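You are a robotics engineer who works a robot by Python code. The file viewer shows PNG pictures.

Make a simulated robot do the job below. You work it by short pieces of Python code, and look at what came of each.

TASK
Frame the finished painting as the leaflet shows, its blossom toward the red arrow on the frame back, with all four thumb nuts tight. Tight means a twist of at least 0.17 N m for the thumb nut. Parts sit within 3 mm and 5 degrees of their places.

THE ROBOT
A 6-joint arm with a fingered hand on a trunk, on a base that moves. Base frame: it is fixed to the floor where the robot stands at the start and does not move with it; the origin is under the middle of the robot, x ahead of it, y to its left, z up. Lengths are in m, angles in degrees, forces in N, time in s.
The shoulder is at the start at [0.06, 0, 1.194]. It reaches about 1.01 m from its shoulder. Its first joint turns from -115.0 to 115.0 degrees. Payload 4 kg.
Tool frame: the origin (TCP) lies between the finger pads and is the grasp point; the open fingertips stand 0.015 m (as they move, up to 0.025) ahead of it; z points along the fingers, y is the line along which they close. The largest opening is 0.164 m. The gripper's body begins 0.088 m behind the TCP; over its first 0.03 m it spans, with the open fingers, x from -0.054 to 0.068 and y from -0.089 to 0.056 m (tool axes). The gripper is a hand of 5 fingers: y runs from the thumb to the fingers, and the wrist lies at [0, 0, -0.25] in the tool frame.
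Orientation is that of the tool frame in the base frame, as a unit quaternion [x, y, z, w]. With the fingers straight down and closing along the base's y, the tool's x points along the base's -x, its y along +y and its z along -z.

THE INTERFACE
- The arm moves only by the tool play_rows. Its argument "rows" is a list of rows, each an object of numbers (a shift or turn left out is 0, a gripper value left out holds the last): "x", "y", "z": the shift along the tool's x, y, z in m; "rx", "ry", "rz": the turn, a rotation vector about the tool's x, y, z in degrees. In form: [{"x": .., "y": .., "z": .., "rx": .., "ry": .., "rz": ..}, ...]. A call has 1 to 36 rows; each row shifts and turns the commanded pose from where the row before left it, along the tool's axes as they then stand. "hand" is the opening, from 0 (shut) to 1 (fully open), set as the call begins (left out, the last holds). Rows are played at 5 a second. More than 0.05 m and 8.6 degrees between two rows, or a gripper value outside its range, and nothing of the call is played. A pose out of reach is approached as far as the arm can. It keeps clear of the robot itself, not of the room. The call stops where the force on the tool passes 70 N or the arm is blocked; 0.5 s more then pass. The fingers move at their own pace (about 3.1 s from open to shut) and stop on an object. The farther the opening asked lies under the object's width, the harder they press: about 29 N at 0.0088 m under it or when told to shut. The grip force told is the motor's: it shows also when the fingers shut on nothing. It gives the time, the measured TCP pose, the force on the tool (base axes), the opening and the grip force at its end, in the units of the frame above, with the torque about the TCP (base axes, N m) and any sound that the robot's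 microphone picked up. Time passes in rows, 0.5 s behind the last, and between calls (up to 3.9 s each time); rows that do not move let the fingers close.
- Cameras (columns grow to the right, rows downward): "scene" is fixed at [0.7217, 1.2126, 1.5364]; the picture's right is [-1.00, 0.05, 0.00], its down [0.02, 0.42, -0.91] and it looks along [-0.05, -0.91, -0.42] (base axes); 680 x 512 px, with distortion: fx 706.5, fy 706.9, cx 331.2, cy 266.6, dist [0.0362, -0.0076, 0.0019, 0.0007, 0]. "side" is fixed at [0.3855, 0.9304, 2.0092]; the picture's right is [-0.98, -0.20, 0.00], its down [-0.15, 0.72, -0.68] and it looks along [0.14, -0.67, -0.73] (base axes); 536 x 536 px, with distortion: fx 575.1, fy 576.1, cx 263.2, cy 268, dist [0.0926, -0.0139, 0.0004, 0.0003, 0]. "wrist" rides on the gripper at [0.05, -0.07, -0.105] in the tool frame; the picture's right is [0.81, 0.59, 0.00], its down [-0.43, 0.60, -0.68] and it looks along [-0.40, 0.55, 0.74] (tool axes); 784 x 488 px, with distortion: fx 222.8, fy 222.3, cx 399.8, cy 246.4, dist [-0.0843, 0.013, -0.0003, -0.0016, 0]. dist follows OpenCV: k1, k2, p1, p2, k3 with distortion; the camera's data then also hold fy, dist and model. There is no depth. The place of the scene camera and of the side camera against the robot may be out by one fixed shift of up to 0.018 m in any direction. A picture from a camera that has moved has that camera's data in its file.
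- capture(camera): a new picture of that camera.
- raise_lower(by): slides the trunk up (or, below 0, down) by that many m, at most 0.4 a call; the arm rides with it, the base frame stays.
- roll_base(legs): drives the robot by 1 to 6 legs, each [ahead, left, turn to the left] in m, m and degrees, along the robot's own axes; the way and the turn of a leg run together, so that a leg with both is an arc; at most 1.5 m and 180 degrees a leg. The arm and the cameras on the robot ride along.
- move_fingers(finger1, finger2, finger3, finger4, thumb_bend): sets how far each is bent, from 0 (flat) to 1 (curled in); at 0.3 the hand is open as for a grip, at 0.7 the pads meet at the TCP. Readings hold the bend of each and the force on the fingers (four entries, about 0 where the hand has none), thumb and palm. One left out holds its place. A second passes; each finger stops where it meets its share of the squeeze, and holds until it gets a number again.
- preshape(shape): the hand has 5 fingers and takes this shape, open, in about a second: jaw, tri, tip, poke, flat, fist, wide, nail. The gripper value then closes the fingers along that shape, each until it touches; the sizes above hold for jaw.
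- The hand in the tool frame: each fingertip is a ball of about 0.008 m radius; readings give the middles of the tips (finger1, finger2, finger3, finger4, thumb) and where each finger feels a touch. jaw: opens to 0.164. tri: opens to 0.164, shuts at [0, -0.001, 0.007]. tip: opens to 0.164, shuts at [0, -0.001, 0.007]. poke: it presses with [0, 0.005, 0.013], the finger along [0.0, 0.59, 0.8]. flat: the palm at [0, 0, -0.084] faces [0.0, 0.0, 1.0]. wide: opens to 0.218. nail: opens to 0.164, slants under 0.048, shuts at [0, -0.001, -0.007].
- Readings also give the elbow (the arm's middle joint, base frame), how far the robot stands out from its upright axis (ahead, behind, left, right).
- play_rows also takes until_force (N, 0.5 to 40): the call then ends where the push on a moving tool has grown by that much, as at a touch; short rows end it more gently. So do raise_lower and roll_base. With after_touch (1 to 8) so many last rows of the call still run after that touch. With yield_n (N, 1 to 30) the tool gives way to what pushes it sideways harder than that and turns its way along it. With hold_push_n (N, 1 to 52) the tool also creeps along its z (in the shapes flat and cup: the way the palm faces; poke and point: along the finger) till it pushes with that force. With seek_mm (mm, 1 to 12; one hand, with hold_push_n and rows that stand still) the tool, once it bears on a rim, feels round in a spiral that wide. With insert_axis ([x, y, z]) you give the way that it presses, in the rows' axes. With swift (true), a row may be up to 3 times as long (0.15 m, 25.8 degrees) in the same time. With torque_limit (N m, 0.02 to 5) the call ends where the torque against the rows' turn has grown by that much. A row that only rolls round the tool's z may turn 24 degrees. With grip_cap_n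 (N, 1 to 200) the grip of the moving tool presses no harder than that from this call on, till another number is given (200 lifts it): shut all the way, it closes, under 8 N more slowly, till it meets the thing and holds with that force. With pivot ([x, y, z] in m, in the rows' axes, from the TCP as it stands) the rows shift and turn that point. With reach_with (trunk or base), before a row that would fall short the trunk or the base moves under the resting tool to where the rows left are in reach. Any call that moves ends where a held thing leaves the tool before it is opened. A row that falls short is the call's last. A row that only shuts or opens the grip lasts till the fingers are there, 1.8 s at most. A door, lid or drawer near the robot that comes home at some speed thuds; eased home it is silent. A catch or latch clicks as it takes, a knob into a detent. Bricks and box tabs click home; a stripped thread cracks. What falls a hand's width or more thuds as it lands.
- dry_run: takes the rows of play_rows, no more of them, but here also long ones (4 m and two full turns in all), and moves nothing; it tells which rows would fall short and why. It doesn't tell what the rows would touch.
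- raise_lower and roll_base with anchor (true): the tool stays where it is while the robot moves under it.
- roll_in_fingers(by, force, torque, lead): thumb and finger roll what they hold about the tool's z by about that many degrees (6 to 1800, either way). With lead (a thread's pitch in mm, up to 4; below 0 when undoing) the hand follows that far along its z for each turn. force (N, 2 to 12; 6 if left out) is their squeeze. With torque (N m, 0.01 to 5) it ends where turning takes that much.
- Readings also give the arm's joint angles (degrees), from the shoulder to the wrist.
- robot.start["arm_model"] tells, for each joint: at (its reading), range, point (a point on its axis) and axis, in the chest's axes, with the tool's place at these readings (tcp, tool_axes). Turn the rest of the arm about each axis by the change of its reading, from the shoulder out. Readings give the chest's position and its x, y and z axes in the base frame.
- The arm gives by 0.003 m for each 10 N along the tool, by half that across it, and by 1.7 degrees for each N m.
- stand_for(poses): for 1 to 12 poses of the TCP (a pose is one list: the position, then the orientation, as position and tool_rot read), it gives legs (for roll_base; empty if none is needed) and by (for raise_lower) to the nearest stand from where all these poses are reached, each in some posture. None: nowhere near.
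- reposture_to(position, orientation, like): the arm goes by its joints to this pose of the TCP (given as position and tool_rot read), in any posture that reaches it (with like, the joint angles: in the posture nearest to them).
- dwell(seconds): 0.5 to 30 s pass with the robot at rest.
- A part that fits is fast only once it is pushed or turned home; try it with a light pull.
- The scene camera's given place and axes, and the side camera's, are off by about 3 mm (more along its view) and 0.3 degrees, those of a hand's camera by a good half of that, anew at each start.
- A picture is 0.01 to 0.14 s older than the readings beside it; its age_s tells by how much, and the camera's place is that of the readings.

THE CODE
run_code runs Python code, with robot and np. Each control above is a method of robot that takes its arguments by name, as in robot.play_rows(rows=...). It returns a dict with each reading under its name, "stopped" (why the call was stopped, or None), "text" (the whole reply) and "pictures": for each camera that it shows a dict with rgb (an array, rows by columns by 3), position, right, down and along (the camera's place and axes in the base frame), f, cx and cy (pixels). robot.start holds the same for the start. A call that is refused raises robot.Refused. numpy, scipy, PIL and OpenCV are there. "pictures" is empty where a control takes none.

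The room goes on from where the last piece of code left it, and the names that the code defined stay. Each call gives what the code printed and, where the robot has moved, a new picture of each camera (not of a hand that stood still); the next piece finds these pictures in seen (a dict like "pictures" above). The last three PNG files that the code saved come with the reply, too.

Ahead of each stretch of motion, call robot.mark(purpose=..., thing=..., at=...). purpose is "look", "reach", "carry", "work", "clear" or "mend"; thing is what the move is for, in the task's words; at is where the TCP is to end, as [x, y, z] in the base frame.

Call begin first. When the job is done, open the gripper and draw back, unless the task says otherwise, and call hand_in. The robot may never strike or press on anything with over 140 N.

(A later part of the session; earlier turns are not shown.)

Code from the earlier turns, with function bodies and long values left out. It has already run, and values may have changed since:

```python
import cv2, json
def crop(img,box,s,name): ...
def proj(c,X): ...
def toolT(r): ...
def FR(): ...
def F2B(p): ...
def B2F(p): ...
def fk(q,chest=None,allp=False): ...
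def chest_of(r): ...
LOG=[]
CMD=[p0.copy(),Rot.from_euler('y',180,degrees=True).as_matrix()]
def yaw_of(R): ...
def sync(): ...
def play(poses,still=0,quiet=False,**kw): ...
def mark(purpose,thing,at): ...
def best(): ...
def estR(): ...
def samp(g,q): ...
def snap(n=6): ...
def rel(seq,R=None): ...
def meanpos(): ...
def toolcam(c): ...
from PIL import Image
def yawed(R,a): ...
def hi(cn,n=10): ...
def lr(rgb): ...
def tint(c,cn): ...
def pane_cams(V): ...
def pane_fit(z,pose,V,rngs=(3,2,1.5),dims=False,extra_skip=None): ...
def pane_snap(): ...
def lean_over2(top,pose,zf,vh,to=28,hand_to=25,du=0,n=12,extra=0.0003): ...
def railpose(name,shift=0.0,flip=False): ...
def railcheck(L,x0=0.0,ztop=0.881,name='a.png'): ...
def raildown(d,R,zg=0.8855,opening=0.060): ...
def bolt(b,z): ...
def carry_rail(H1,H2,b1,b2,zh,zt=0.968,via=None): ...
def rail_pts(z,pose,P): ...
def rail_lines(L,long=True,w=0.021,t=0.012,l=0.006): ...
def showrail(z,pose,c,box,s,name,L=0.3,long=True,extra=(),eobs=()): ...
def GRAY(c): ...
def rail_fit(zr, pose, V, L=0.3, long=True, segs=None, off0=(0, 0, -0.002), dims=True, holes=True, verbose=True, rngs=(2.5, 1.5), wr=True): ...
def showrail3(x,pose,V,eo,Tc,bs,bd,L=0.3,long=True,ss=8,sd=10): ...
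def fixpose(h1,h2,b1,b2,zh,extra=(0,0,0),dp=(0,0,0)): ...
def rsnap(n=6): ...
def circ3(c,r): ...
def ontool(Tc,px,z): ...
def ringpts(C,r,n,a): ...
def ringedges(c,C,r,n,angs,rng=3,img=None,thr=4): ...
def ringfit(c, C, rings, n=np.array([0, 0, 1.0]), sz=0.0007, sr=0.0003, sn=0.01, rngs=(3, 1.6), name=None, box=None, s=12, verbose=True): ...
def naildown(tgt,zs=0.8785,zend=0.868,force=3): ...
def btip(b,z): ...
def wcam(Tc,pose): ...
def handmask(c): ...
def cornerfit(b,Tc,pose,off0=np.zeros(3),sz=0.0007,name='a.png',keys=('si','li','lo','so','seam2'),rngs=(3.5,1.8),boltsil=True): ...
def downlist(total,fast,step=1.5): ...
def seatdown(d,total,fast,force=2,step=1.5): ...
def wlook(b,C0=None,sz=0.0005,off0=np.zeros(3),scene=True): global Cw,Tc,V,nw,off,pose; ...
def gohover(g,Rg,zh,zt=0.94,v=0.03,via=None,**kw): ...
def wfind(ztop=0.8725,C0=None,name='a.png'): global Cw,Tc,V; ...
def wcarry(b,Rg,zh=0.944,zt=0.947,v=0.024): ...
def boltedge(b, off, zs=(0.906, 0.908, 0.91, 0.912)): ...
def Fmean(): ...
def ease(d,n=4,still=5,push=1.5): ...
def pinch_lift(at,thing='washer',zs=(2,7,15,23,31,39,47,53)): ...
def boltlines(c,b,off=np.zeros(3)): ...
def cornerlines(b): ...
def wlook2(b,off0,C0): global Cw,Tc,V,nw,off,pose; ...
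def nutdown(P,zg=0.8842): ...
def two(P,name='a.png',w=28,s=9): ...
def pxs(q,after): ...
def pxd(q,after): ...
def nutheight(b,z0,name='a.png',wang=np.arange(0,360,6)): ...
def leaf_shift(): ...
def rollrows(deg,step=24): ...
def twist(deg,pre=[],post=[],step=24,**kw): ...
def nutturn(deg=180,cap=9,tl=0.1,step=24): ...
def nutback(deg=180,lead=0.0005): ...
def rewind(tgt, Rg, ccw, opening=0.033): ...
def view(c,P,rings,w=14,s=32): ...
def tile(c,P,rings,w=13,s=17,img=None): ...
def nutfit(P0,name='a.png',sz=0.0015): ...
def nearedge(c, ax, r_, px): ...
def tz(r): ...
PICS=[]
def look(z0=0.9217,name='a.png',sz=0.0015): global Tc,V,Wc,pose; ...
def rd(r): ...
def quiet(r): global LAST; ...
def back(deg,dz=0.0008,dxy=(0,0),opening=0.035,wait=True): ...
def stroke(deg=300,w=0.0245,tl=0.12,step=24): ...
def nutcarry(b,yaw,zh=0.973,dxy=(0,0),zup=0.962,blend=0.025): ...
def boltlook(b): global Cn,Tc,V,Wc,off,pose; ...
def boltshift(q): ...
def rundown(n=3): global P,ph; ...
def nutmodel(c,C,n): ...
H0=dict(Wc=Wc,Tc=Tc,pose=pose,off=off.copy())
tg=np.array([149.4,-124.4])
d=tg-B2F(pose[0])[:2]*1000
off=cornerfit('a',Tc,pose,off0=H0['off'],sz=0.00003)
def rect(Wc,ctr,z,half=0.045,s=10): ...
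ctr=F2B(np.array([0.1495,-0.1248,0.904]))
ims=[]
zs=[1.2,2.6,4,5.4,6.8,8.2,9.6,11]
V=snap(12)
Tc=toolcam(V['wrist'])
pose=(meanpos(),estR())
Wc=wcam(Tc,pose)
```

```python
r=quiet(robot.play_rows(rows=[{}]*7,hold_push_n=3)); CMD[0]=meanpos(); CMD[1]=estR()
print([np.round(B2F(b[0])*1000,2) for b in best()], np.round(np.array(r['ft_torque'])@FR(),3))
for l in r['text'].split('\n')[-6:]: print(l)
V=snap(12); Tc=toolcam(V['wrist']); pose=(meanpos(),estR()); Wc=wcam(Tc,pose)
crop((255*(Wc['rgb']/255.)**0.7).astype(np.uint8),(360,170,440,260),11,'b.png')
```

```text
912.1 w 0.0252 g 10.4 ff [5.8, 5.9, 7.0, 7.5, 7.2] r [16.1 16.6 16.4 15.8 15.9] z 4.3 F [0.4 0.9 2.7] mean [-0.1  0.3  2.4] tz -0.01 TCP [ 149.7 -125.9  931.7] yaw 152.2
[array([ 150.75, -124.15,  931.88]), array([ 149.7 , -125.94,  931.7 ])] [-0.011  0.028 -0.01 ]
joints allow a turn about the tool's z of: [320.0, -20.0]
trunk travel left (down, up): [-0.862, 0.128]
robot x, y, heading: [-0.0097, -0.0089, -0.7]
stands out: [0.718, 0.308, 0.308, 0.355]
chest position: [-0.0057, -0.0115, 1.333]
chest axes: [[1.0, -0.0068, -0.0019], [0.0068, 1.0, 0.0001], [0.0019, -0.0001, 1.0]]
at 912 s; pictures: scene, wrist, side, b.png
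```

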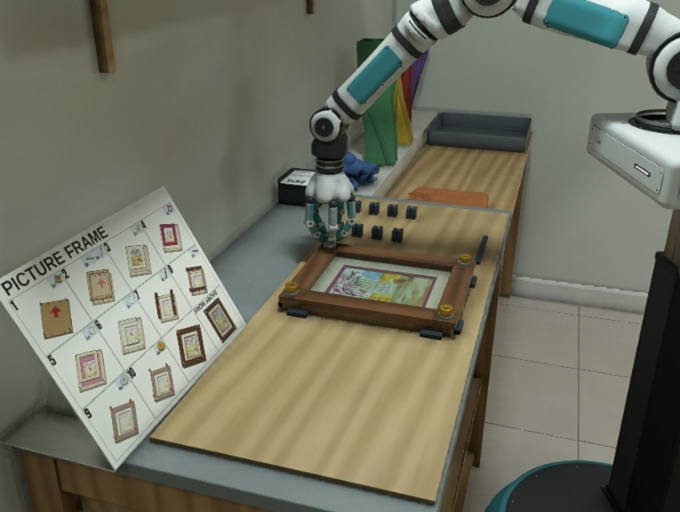

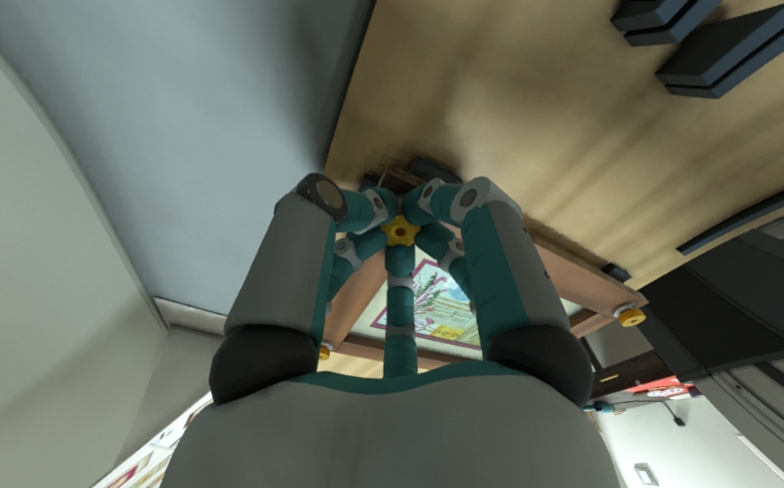

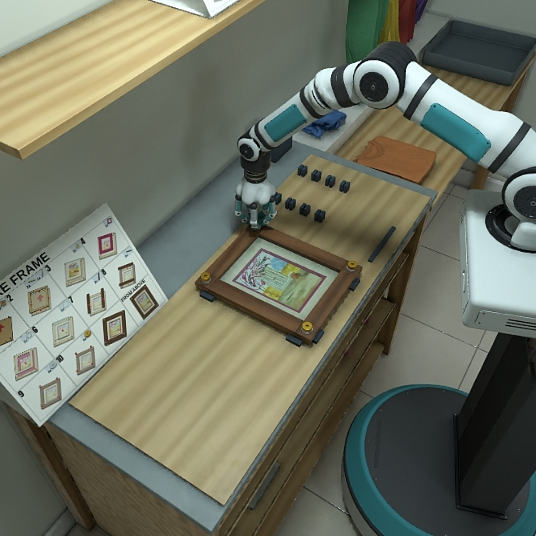

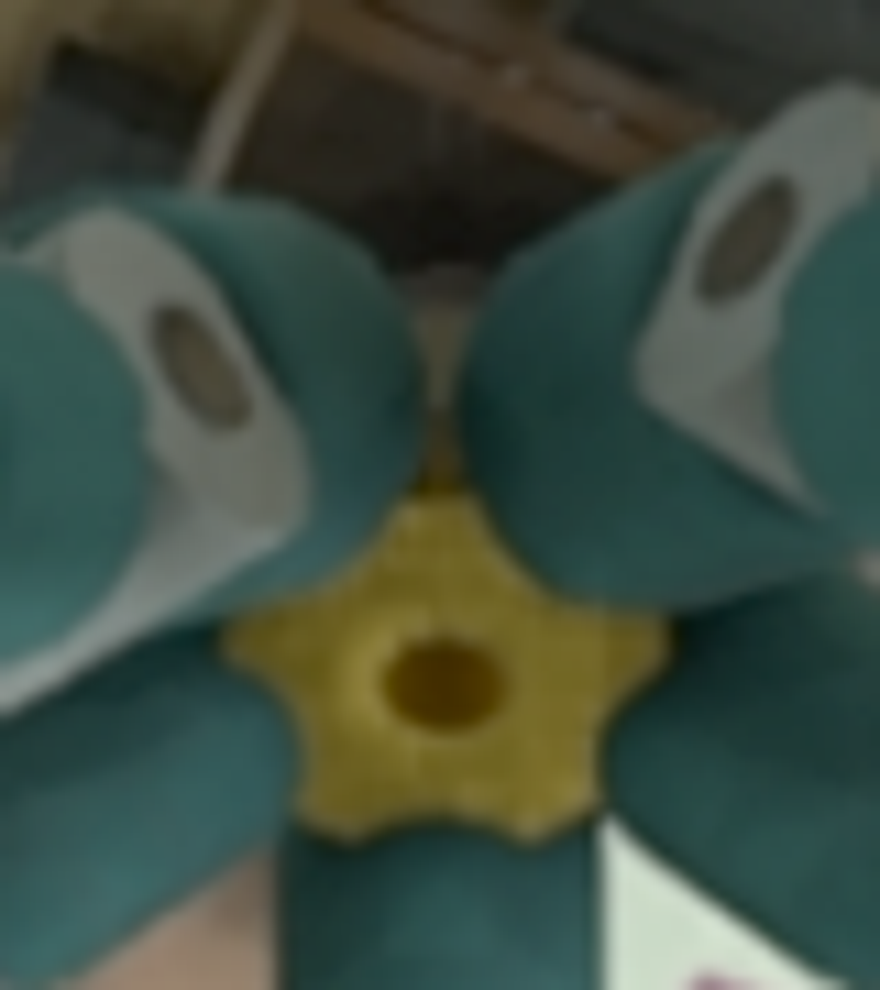

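```python
def rimr(W,c):
    c=c.copy(); c[2]=0.908
    cam=np.array(W['position']); e=cam-c; e[2]=0; e/=np.linalg.norm(e)
    rr=np.arange(11,17,0.05)/1000; v=samp(W['rgb'].astype(np.float32).sum(2),proj(W,c+rr[:,None]*e)); gr=-np.gradient(v); w=np.clip(gr-0.5*gr.max(),0,None); return (w*rr).sum()/w.sum()*1000, gr.max(), e@FR()
for t,W,P_,ph_ in PICS:
    if 0.92<P_[2]<0.93:
        r_,g_,e=rimr(W,P_); print(t,np.round(B2F(P_)*1000,2),'rim %.2f g %.1f'%(r_,g_),np.round(e[:2],2),'cam z %.1f'%(W['position'][2]*1000))
Cn,nn,rn=ringfit(Tc,ontool(Tc,(400,232),0.003),[(0.0032,0,np.arange(0,360,15))],n=np.array([0,0,1.]),sr=0.0001,sz=0.0003,sn=0.003)
for zt in (0.0025,0.0032):
    C=pose[0]+pose[1]@ontool(Tc,proj(Tc,Cn),zt); print(np.round(B2F(C)*1000,2),rimr(Wc,C))
```

```text
685.0 [148.49 118.18 922.3 ] rim 15.87 g 3.5 [-0.89  0.46] cam z 1025.3
692.7 [149.43 118.57 922.15] rim 15.08 g 2.3 [-0.73  0.69] cam z 1025.1
718.0 [-149.14  117.14  925.28] rim 13.55 g 3.6 [ 0.9  -0.44] cam z 1028.5
721.4 [-150.64  116.65  925.24] rim 13.82 g 4.0 [ 0.09 -1.  ] cam z 1026.5
729.9 [-151.12  116.71  924.03] rim 15.07 g 2.8 [ 0.08 -1.  ] cam z 1026.2
739.9 [-151.05  116.98  922.94] rim 14.06 g 6.5 [ 0.09 -1.  ] cam z 1025.0
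748.4 [-151.   116.8  922.4] rim 13.91 g 3.8 [ 0.09 -1.  ] cam z 1023.7
757.7 [-148.97  119.65  921.64] rim 16.05 g 2.7 [0.11 0.99] cam z 1024.7
775.2 [-148.73  117.88  922.25] rim 15.13 g 3.6 [ 0.88 -0.48] cam z 1025.5
809.3 [-152.46 -123.57  925.07] rim 14.10 g 2.2 [-0.36 -0.93] cam z 1026.3
819.3 [-152.22 -122.76  925.53] rim 15.04 g 3.4 [-0.37 -0.93] cam z 1027.3
828.0 [-152.3  -122.54  924.51] rim 14.77 g 3.4 [-0.36 -0.93] cam z 1025.1
836.5 [-152.65 -122.73  923.49] rim 15.10 g 2.8 [-0.37 -0.93] cam z 1025.2
846.8 [-149.71 -122.05  922.33] rim 14.93 g 2.0 [0.92 0.4 ] cam z 1025.0
857.3 [-150.23 -123.8   922.64] rim 13.73 g 2.9 [ 0.97 -0.24] cam z 1023.2
884.8 [ 150.45 -115.76  920.45] rim 12.18 g 0.8 [ 0.38 -0.92] cam z 1030.0
centre [0.46 0.17 2.99] tilt [0. 0.] radii [3.38] med res px 0.11 n [24]
[ 150.04 -125.74  929.29] (np.float64(14.119760355402208), np.float32(2.881874), array([ 0.4447, -0.8957,  0.    ]))
[ 149.79 -125.24  928.59] (np.float64(14.661567791541795), np.float32(2.9044914), array([ 0.4447, -0.8957,  0.    ]))
at 912 s; pictures: none, as the robot has not moved
```

```python
for L in LOG:
    if 'fingertips' in L and L['clock']>600 and 0.926<L['position'][2]<0.975 and L['width']<0.03:
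        mf=[l for l in L['text'].split('\n') if l.startswith('mean force')]
        p,R=toolT(L)
        print(L['clock'],np.round(B2F(p)*1000,1),np.round(B2F(fk(L['joint angles'],chest_of(L))[0])*1000,1),'yaw %.0f'%yaw_of(R),np.round(np.array(L['ft_force'])@FR(),1),np.round(np.array(eval(mf[0].split(':')[1]))@FR(),1) if mf else '',L['finger forces'][:5],(L['stopped'] or '')[:17])
ims=[]
for W in (H0['Wc'],Wc):
    im=(255*(rect(W,ctr,0.904,half=0.04)/255.)**0.5).astype(np.uint8)
    for k in range(0,800,100):
        cv2.line(im,(k,0),(k,799),(0,255,0),1); cv2.line(im,(0,k),(799,k),(0,255,0),1)
    ims.append(im)
Image.fromarray(np.hstack(ims)).save('a.png'); print(np.round(B2F(pose[0])*1000,2))
```

```text
662.2 [139.7 107.4 938.5] [140.5 107.  939.3] yaw -51 [-0.7 -0.7 -0.1]  [0.0, 0.1, 0.0, 0.1, 0.0] stopped in row 4:
707.7 [-147.9  120.5  972.5] [-148.2  119.   973.1] yaw 130 [-0.   0.1 -0.7]  [8.1, 10.0, 9.1, 9.9, 8.0] 
711.6 [-149.8  117.2  927.9] [-150.   118.3  928. ] yaw 130 [-0.3  1.2 -0.1]  [5.7, 7.2, 5.8, 6.2, 5.6] stopped in row 17
716.1 [-149.7  118.6  927.5] [-151.   118.   926.8] yaw -170 [-3.   2.3  2.8]  [5.7, 6.9, 5.4, 5.6, 5.2] 
796.4 [-150.1 -121.7  974.3] [-150.3 -122.9  973.3] yaw 104 [-0.4  0.4  0.6]  [3.1, 5.1, 3.4, 5.3, 3.2] 
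800.3 [-151.  -122.4  928.8] [-151.6 -123.2  927.5] yaw 104 [-1.1 -0.7 -1.3]  [4.2, 6.8, 4.2, 5.9, 4.0] stopped in row 17
804.9 [-151.5 -122.2  926.9] [-151.  -122.9  926.6] yaw 159 [-1.7 -0.4 -0.1]  [4.8, 7.7, 4.8, 6.8, 4.5] 
877.3 [ 147.9 -121.8  972.7] [ 147.7 -122.7  973. ] yaw 152 [ 0.4  0.8 -1.2]  [3.6, 7.6, 5.1, 7.4, 3.2] 
881.1 [ 150.1 -124.6  930.3] [ 151.  -125.1  931.8] yaw 152 [ 0.1 -0.5  2.5]  [3.1, 4.2, 2.0, 4.9, 2.7] stopped in row 16
882.9 [ 149.6 -124.6  930.8] [ 149.  -125.   930.8] yaw 152 [-0.5 -0.6  1.8] [-0.2 -0.1  1.6] [0.5, 1.5, 0.1, 1.7, 0.5] 
906.5 [ 149.8 -122.5  972.2] [ 149.8 -122.3  971.7] yaw 152 [-0.2  0.3 -0.4]  [4.8, 4.4, 5.5, 5.1, 5.5] 
908.6 [ 149.7 -124.6  936.7] [ 150.  -125.2  936.3] yaw 152 [ 0.5 -0.5 -1.2]  [9.2, 8.5, 10.5, 9.6, 11.0] 
910.5 [ 149.6 -125.9  931.7] [ 149.9 -124.1  931.3] yaw 152 [-0.3 -0.4  0.9]  [7.9, 6.9, 8.5, 8.9, 7.9] stopped in row 7:
912.1 [ 149.7 -125.9  931.7] [ 150.7 -124.1  931.9] yaw 152 [0.4 0.9 2.7] [-0.1  0.3  2.4] [5.8, 5.9, 7.0, 7.5, 7.2] 
[ 150.22 -125.04  931.79]
at 912 s; pictures: a.png
```

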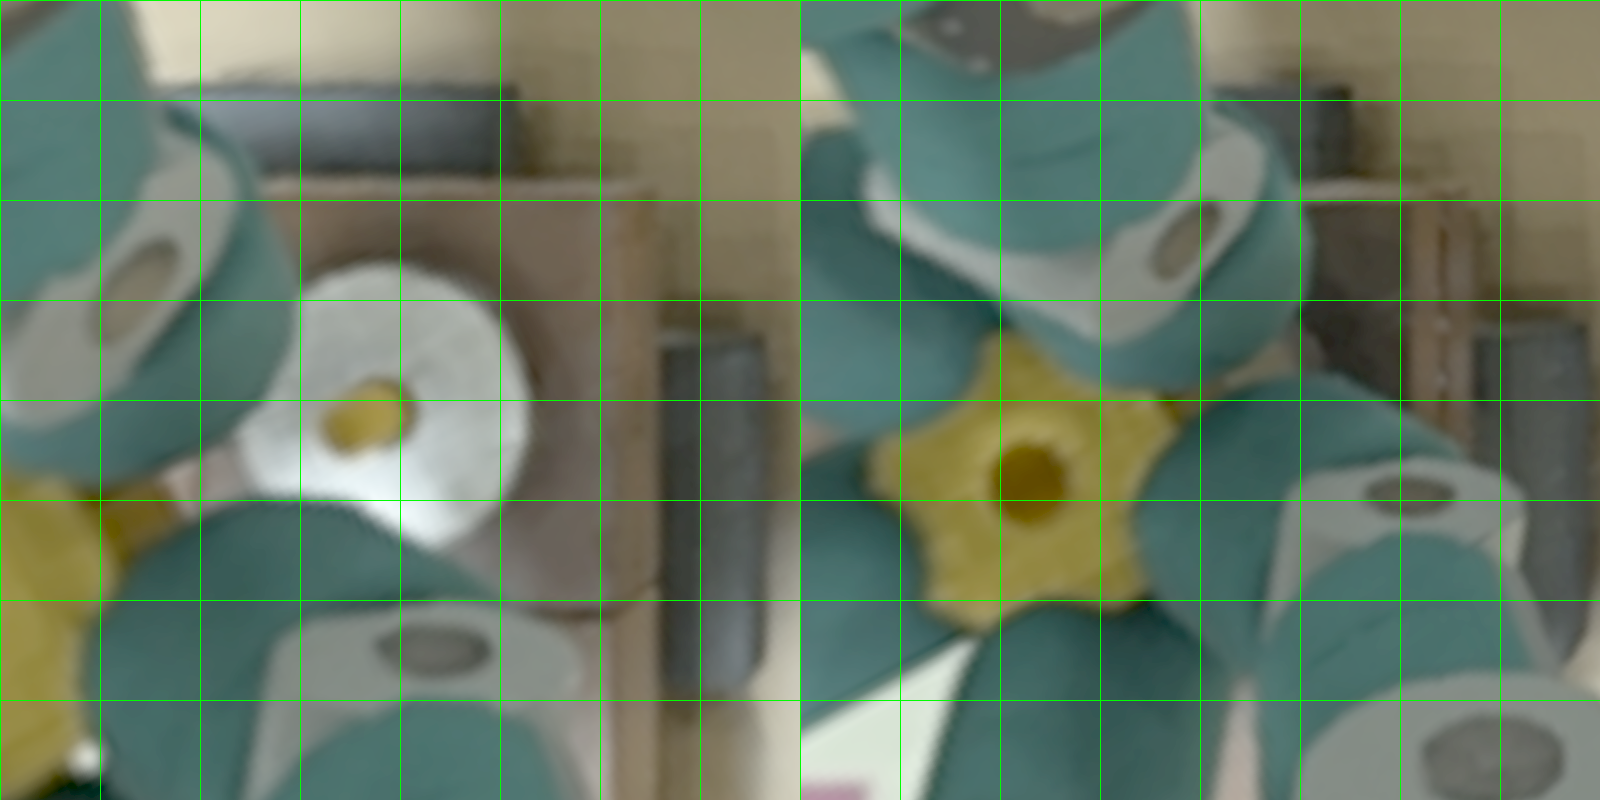

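```python
r=play(rel([(-0.2,0.1,1.0),(-0.8,0.3,1.6),(-1.3,0.5,1.6)]),still=0)
def corner_now():
    global V,Tc,pose,Wc,Cn
    V=snap(14); Tc=toolcam(V['wrist']); pose=(meanpos(),estR()); Wc=wcam(Tc,pose)
    out=[]
    for W in (H0['Wc'],Wc):
        im=rect(W,ctr,0.904,half=0.04).astype(np.float32)
        # u edge: light side strip -> dark top ; v edge: dark top -> brown side
        a=im[170:230,530:600].sum(2).mean(1); ga=-np.gradient(a); ga[:18]=0; w=np.clip(ga-0.5*ga.max(),0,None); ue=(w*np.arange(170,230)).sum()/w.sum()
        gb=np.gradient(a); gb[25:]=0; w=np.clip(gb-0.5*gb.max(),0,None); ue2=(w*np.arange(170,230)).sum()/w.sum()
        b=(im[220:320,585:645,0]-0.5*im[220:320,585:645,2]).mean(0); gb=np.gradient(b); w=np.clip(gb-0.5*gb.max(),0,None); ve=(w*np.arange(585,645)).sum()/w.sum()
        out.append((ue,ue2,ve))
    print(np.round(out,1))
    Cn,nn,rn=ringfit(Tc,ontool(Tc,(400,232),0.003),[(0.0032,0,np.arange(0,360,15))],n=np.array([0,0,1.]),sr=0.0001,sz=0.0003,sn=0.003,verbose=False)
    C=pose[0]+pose[1]@ontool(Tc,proj(Tc,Cn),0.003); print('hole px',np.round(proj(Tc,Cn),2),'nut top',np.round(B2F(C)*1000,2),'TCP',np.round(B2F(pose[0])*1000,2),[np.round(B2F(b[0])*1000,1) for b in best()])
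    ims=[]
    for W in (H0['Wc'],Wc):
        im=(255*(rect(W,ctr,0.904,half=0.04)/255.)**0.5).astype(np.uint8)
        for k in range(0,800,100):
            cv2.line(im,(k,0),(k,799),(0,255,0),1); cv2.line(im,(0,k),(799,k),(0,255,0),1)
        ims.append(im)
    Image.fromarray(np.hstack(ims)).save('a.png')
    crop((255*(Wc['rgb']/255.)**0.6).astype(np.uint8),(360,170,440,260),11,'b.png')
corner_now()
```

```text
t 913.2 stop None | F-frame [ 149.6 -123.6  931.1] yaw 152.24 z [ 0.001  -0.0071 -1.    ] | err [ 0.6  0.9 -2.3] [-0.02  0.06 -0.05] 
   f [ 0.1  0.5 -0.6] tq [ 0.006  0.013 -0.04 ] w 0.0249 g 9.0 ff [5.2, 4.1, 6.0, 5.9, 5.5, 0.0] q [21.7, 64.1, 0.0, 73.0, -0.5, 42.7, -153.2]
   > touch: [[0.011, -0.0041, 0.0054], [0.0078, 0.0092, 0.0038], [-0.0078, 0.0086, 0.0037], [-0.0114, -0.0038, 0.0036], [0.0006, -0.013, 0.0054]]
   > joints allow a turn about the tool's z of: [320.0, -20.0]
[[194.4 180.7 608.6]
 [195.1 180.4 613.4]]
hole px [399.97 231.22] nut top [ 148.89 -124.69  928.2 ] TCP [ 149.1  -123.87  931.2 ] [array([ 148.6, -124.1,  931.3]), array([ 149.6, -123.6,  931.1])]
at 913 s; pictures: scene, wrist, side, a.png, b.png
```

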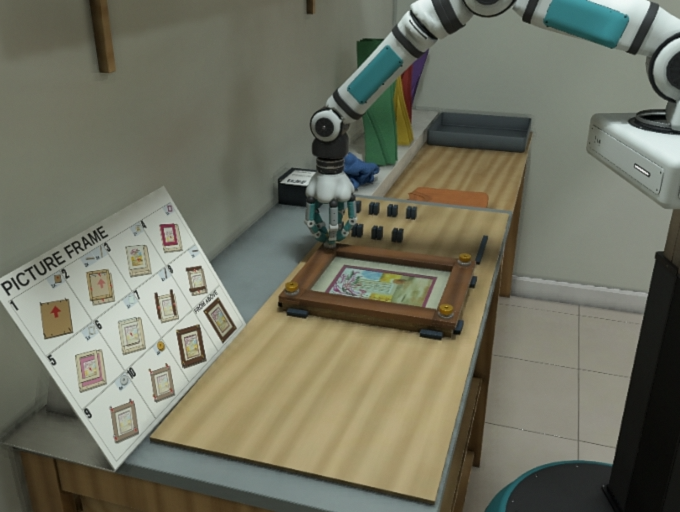

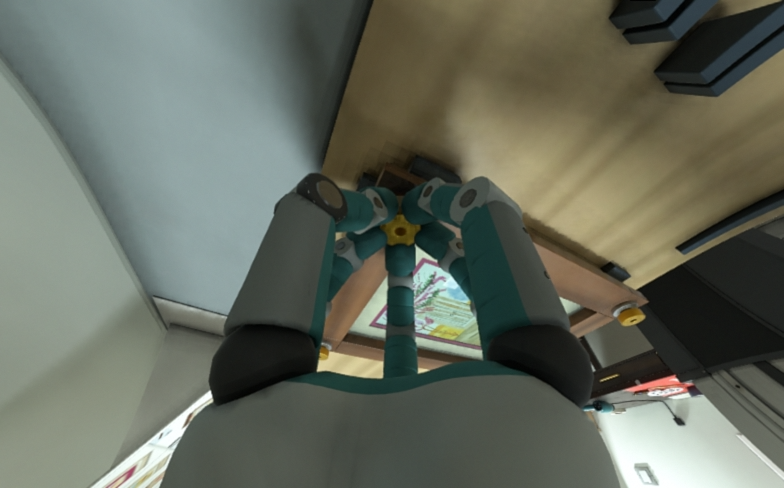

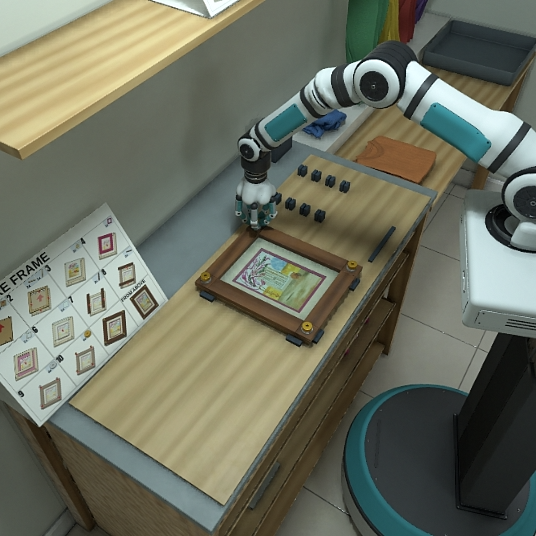

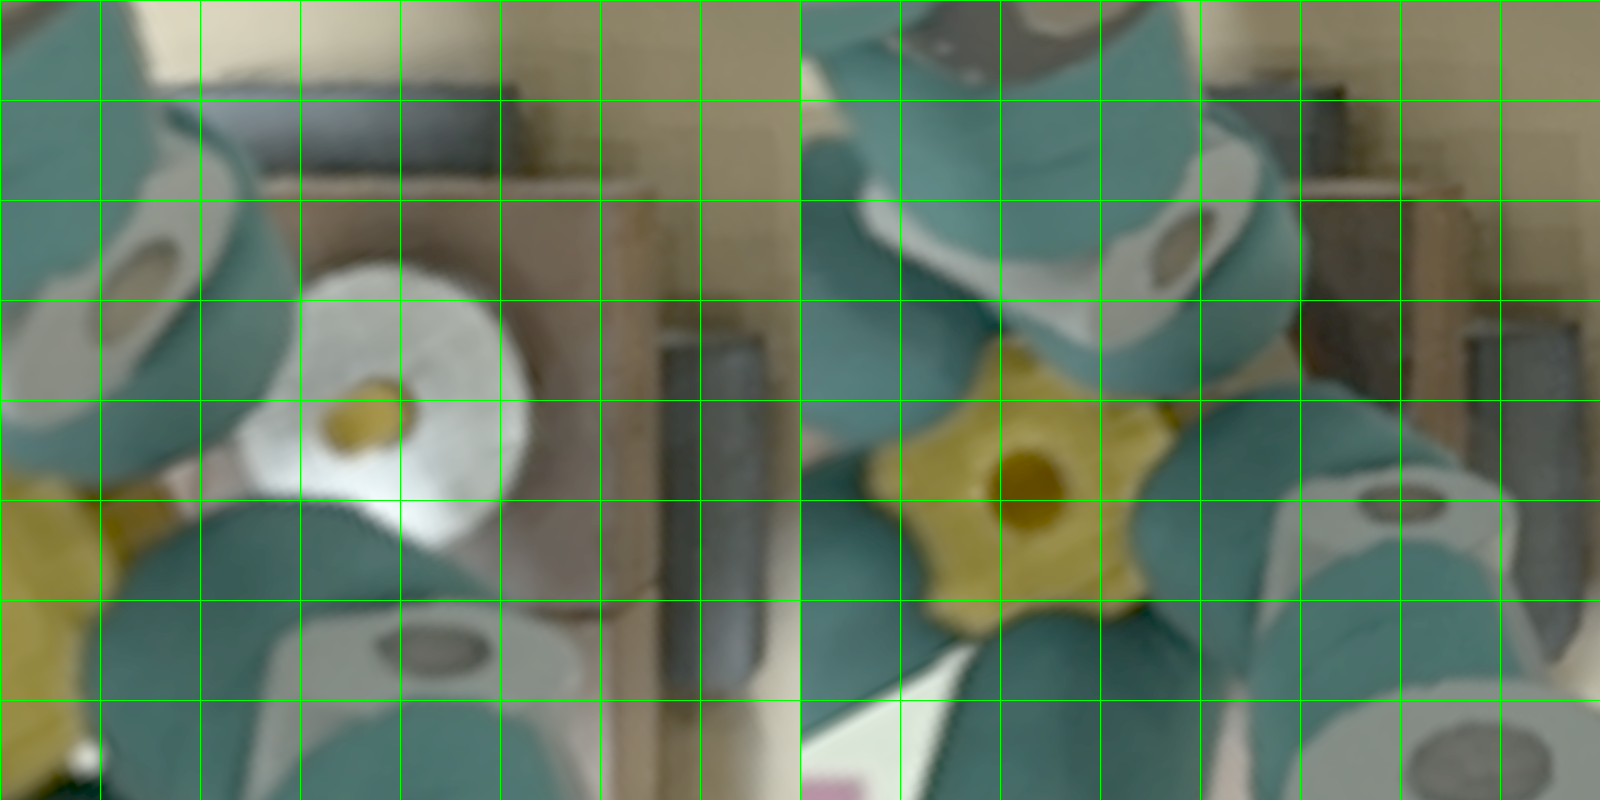

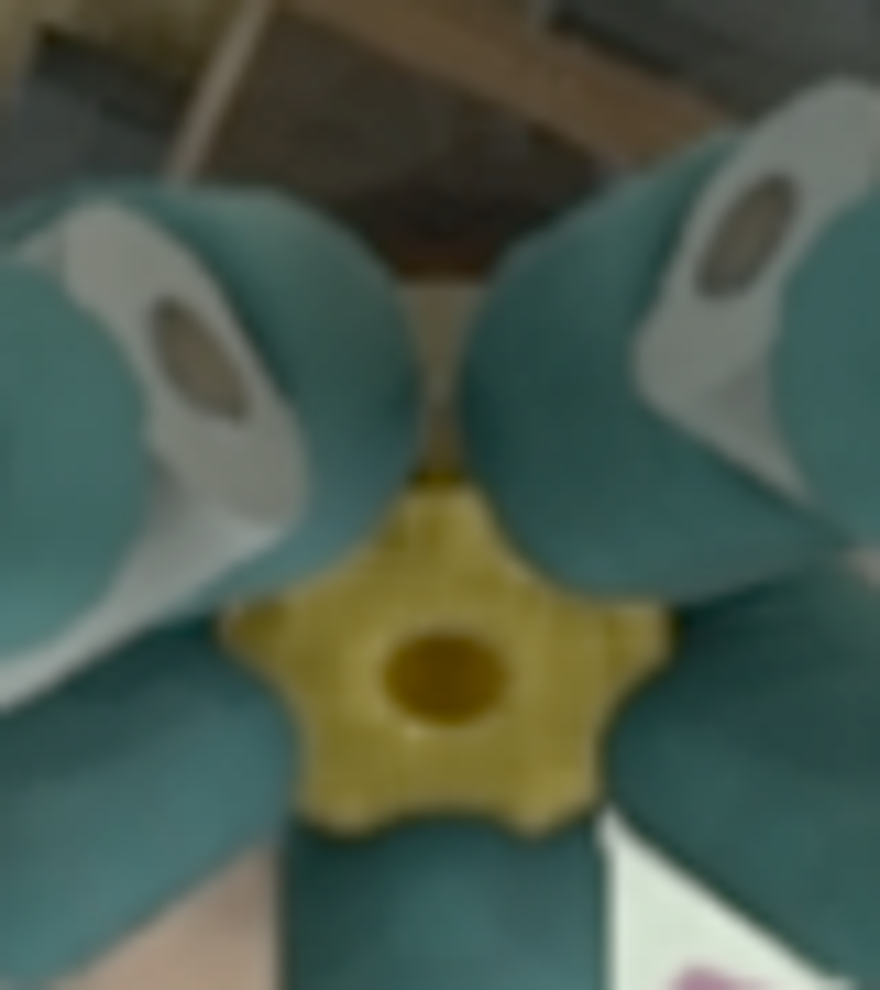

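```python
CMD[0]=meanpos(); CMD[1]=estR()
r=play(rel([(0,0,-z) for z in (1,2.2,3.4,4.6,5.8,7)]),until_force=2.5)
CMD[0]=meanpos(); CMD[1]=estR()
corner_now()
```

```text
t 914.6 stop stopped in row 5: the force on the tool changed by as much as was asked; the commanded pose now lies on the row's line, as far along as the tool got | F-frame [ 148.4 -123.   927.6] yaw 152.24 z [ 0.001  -0.0071 -1.    ] | err [-0.7  0.9  3.4] [-0.03  0.01 -0.  ] 
   f [-0.1  0.9 -0.2] tq [-0.017 -0.039 -0.02 ] w 0.0236 g 4.4 ff [0.7, 0.8, 1.3, 1.7, 1.0, 0.0] q [21.7, 64.6, 0.0, 72.7, -0.5, 42.4, -153.2]
   > touch: [[0.0115, -0.0042, 0.0036], [0.0079, 0.0094, 0.0047], [-0.0086, 0.009, 0.0038], [-0.0113, -0.0036, 0.0038], [0.0002, -0.0126, 0.0054]]
   > joints allow a turn about the tool's z of: [320.0, -20.0]
   > stopped in row 5: the force on the tool changed by as much as was asked; the commanded pose now lies on the row's line, as far along as the tool got
[[194.4 180.7 608.6]
 [198.8 184.  615.1]]
hole px [399.86 231.55] nut top [ 148.5  -124.05  924.45] TCP [ 148.76 -123.48  927.45] [array([ 149.1, -123.9,  927.3]), array([ 148.4, -123. ,  927.6])]
at 915 s; pictures: scene, wrist, side, a.png, b.png
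```

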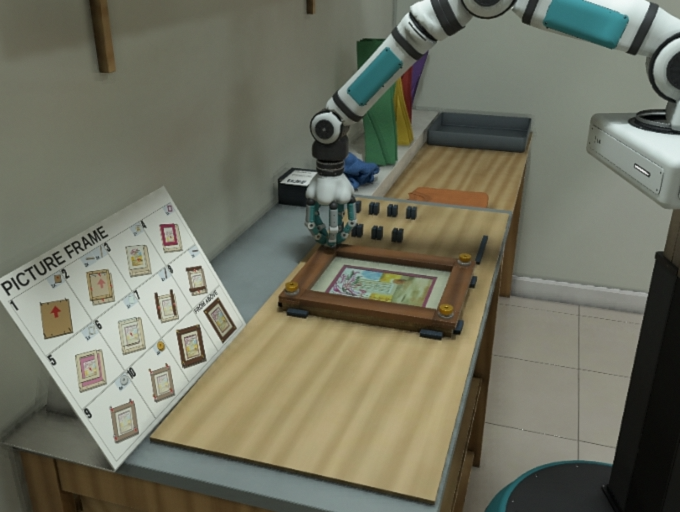

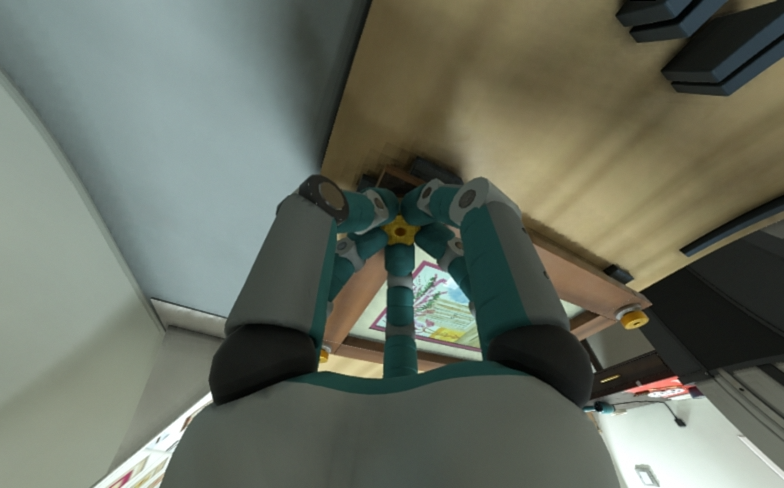

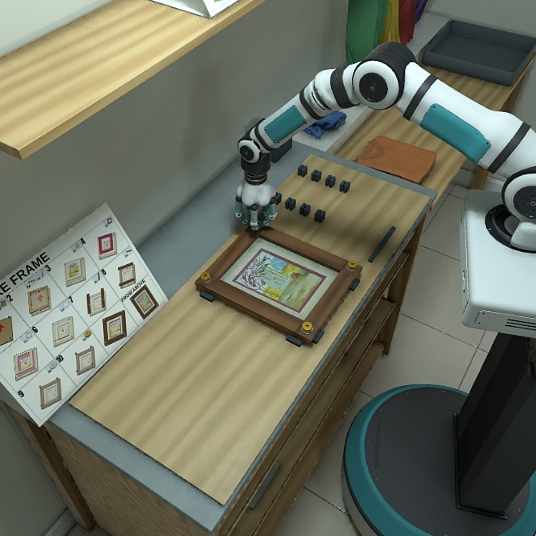

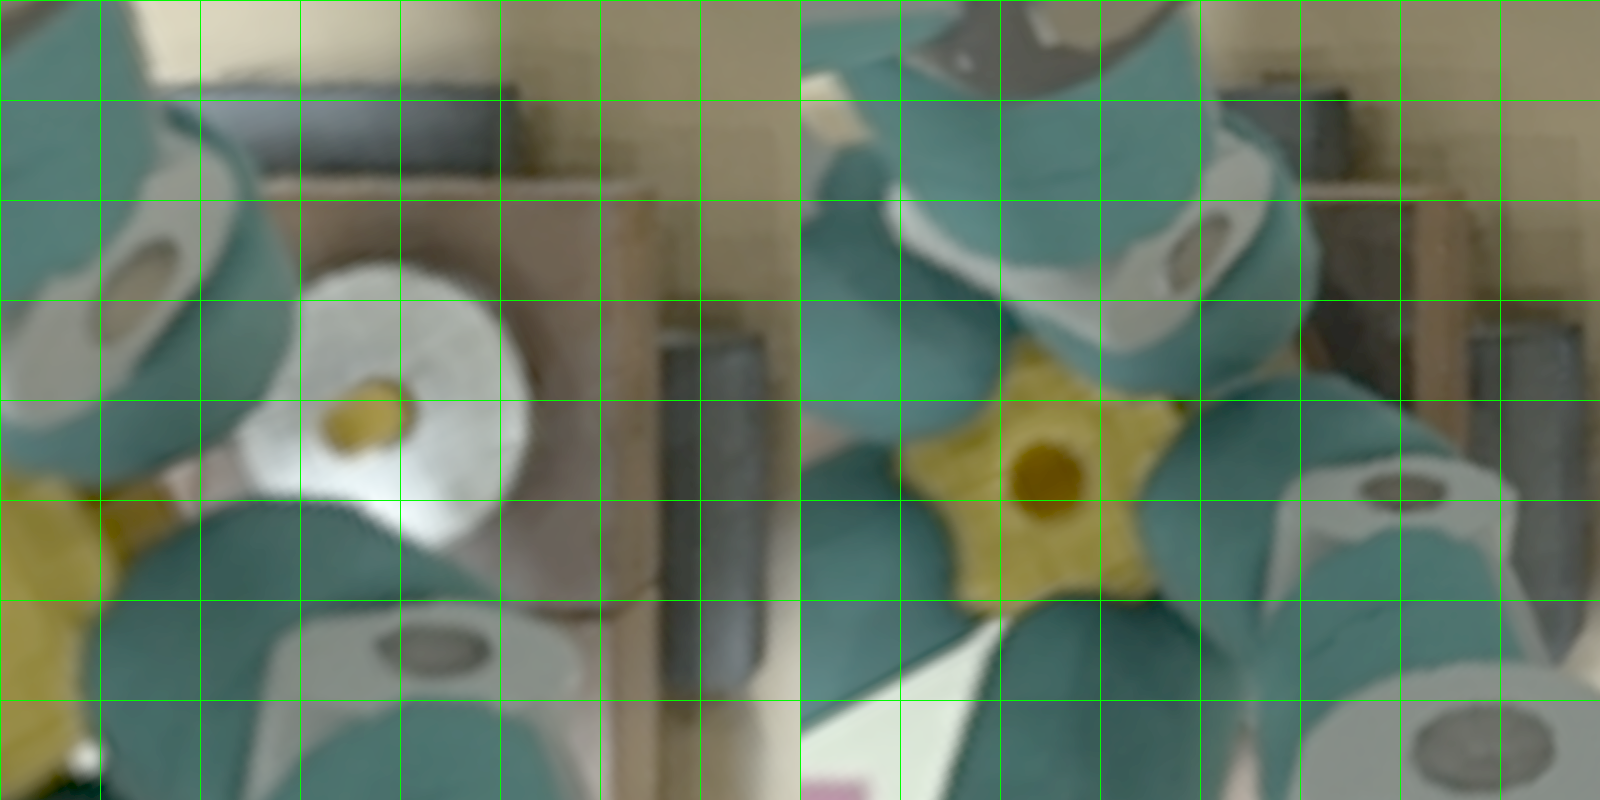

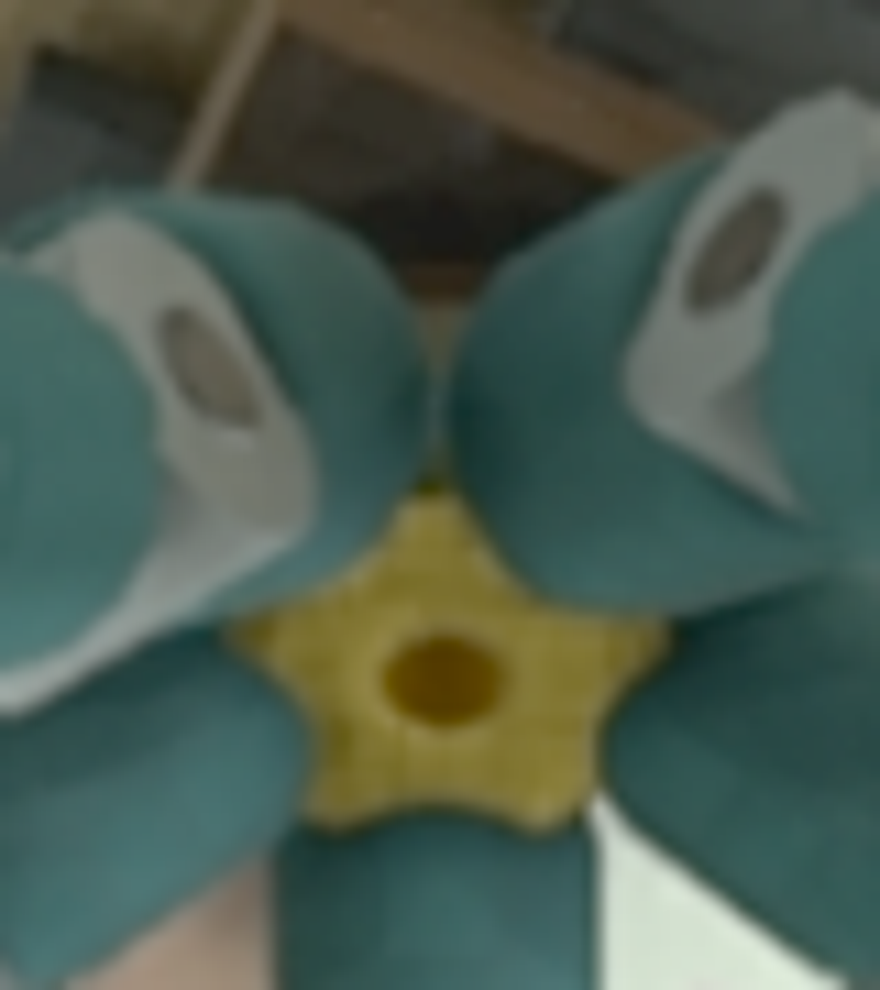

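```python
mark('work','thumb nut',F2B(np.array([0.1488,-0.1240,0.9225])))
r=quiet(robot.play_rows(rows=rollrows(305,22),torque_limit=0.12,hold_push_n=2)); sync()
print([np.round(B2F(b[0])*1000,1) for b in best()], r['joint angles'])
V=snap(10); Tc=toolcam(V['wrist']); pose=(meanpos(),estR()); Wc=wcam(Tc,pose)
crop((255*(Wc['rgb']/255.)**0.6).astype(np.uint8),(360,170,440,260),11,'b.png')
```

```text
919.1 w 0.024 g 6.1 ff [2.4, 2.5, 2.8, 4.0, 3.1] r [15.8 16.4 15.  16.6 16.9] z 5.1 F [-0.5  2.3  0.5] mean None tz 0.03 TCP [ 149.  -123.5  925.8] yaw -153.1
[array([ 148.8, -123.9,  925. ]), array([ 149. , -123.5,  925.8])] [21.8, 65.1, 0.0, 72.1, -0.2, 42.9, 151.8]
at 919 s; pictures: scene, wrist, side, b.png
```

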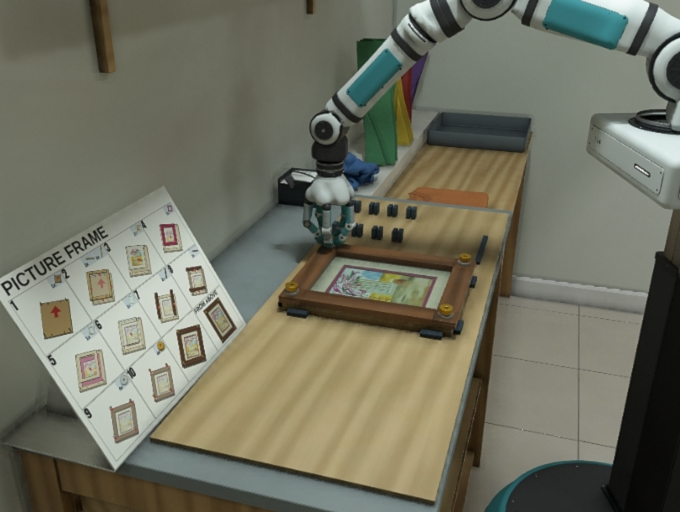

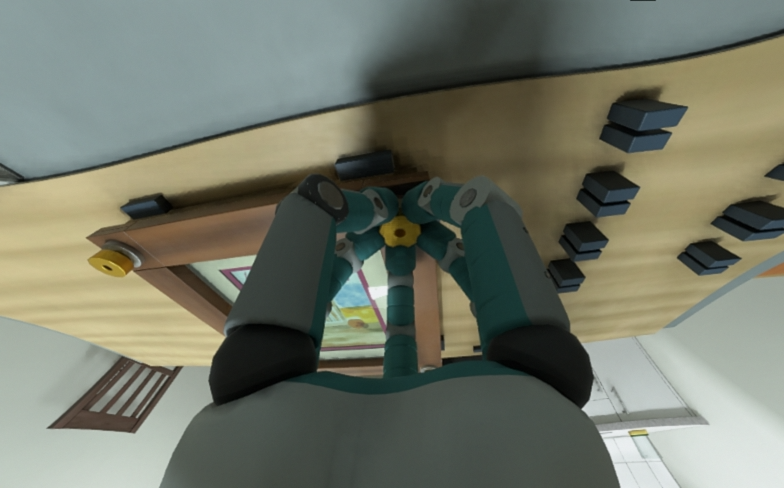

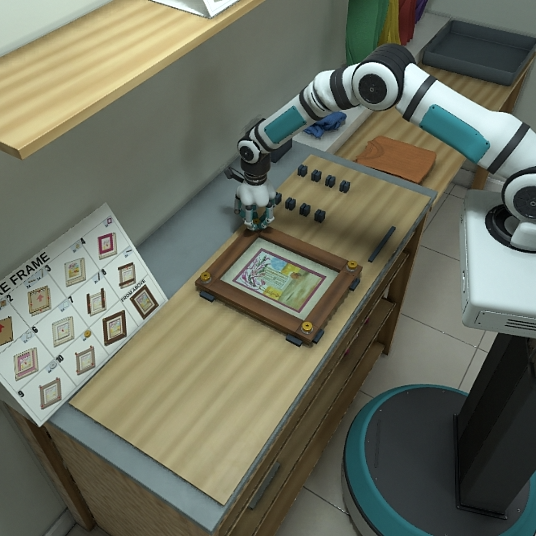

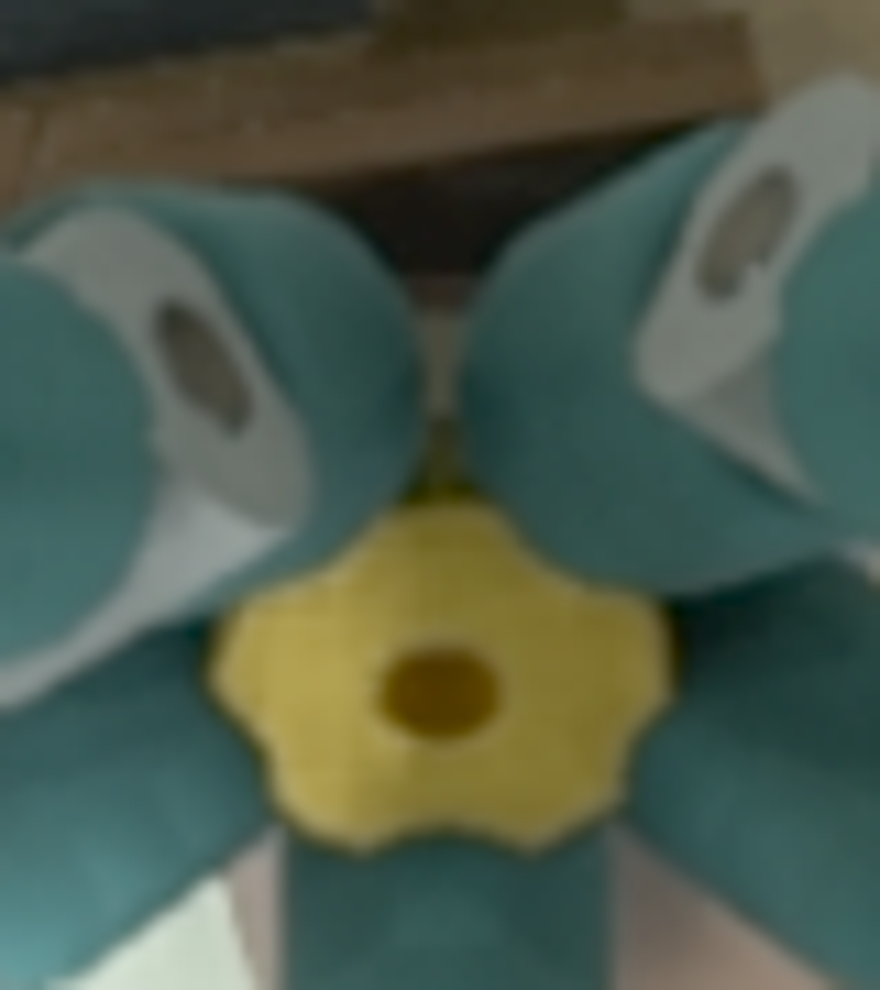

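```python
z=meanpos()[2]
r=back(305,dz=float(np.clip(z-0.9250,0,0.003)),opening=0.036); P,ph=look(z0=0.9248)
print(np.round((P-pose[0])@FR()*1000,2))
```

```text
923.6 w 0.0368 g 0.1 ff [0.0, 0.1, 0.0, 0.1, 0.0] r [25.6 25.9 25.9 25.6 26.5] z 5.8 F [-0.  -0.5 -0.8] mean None tz 0.02 TCP [ 147.9 -124.1  923.1] yaw 152.3
nut top [ 148.94 -124.44  924.39] [12.22  3.28] TCP [ 148.64 -124.23  923.71]
corner phase 16.3 amp 0.11 n 152 res 0.13
[ 0.3  -0.21  0.69]
at 924 s; pictures: scene, wrist, side, a.png
```

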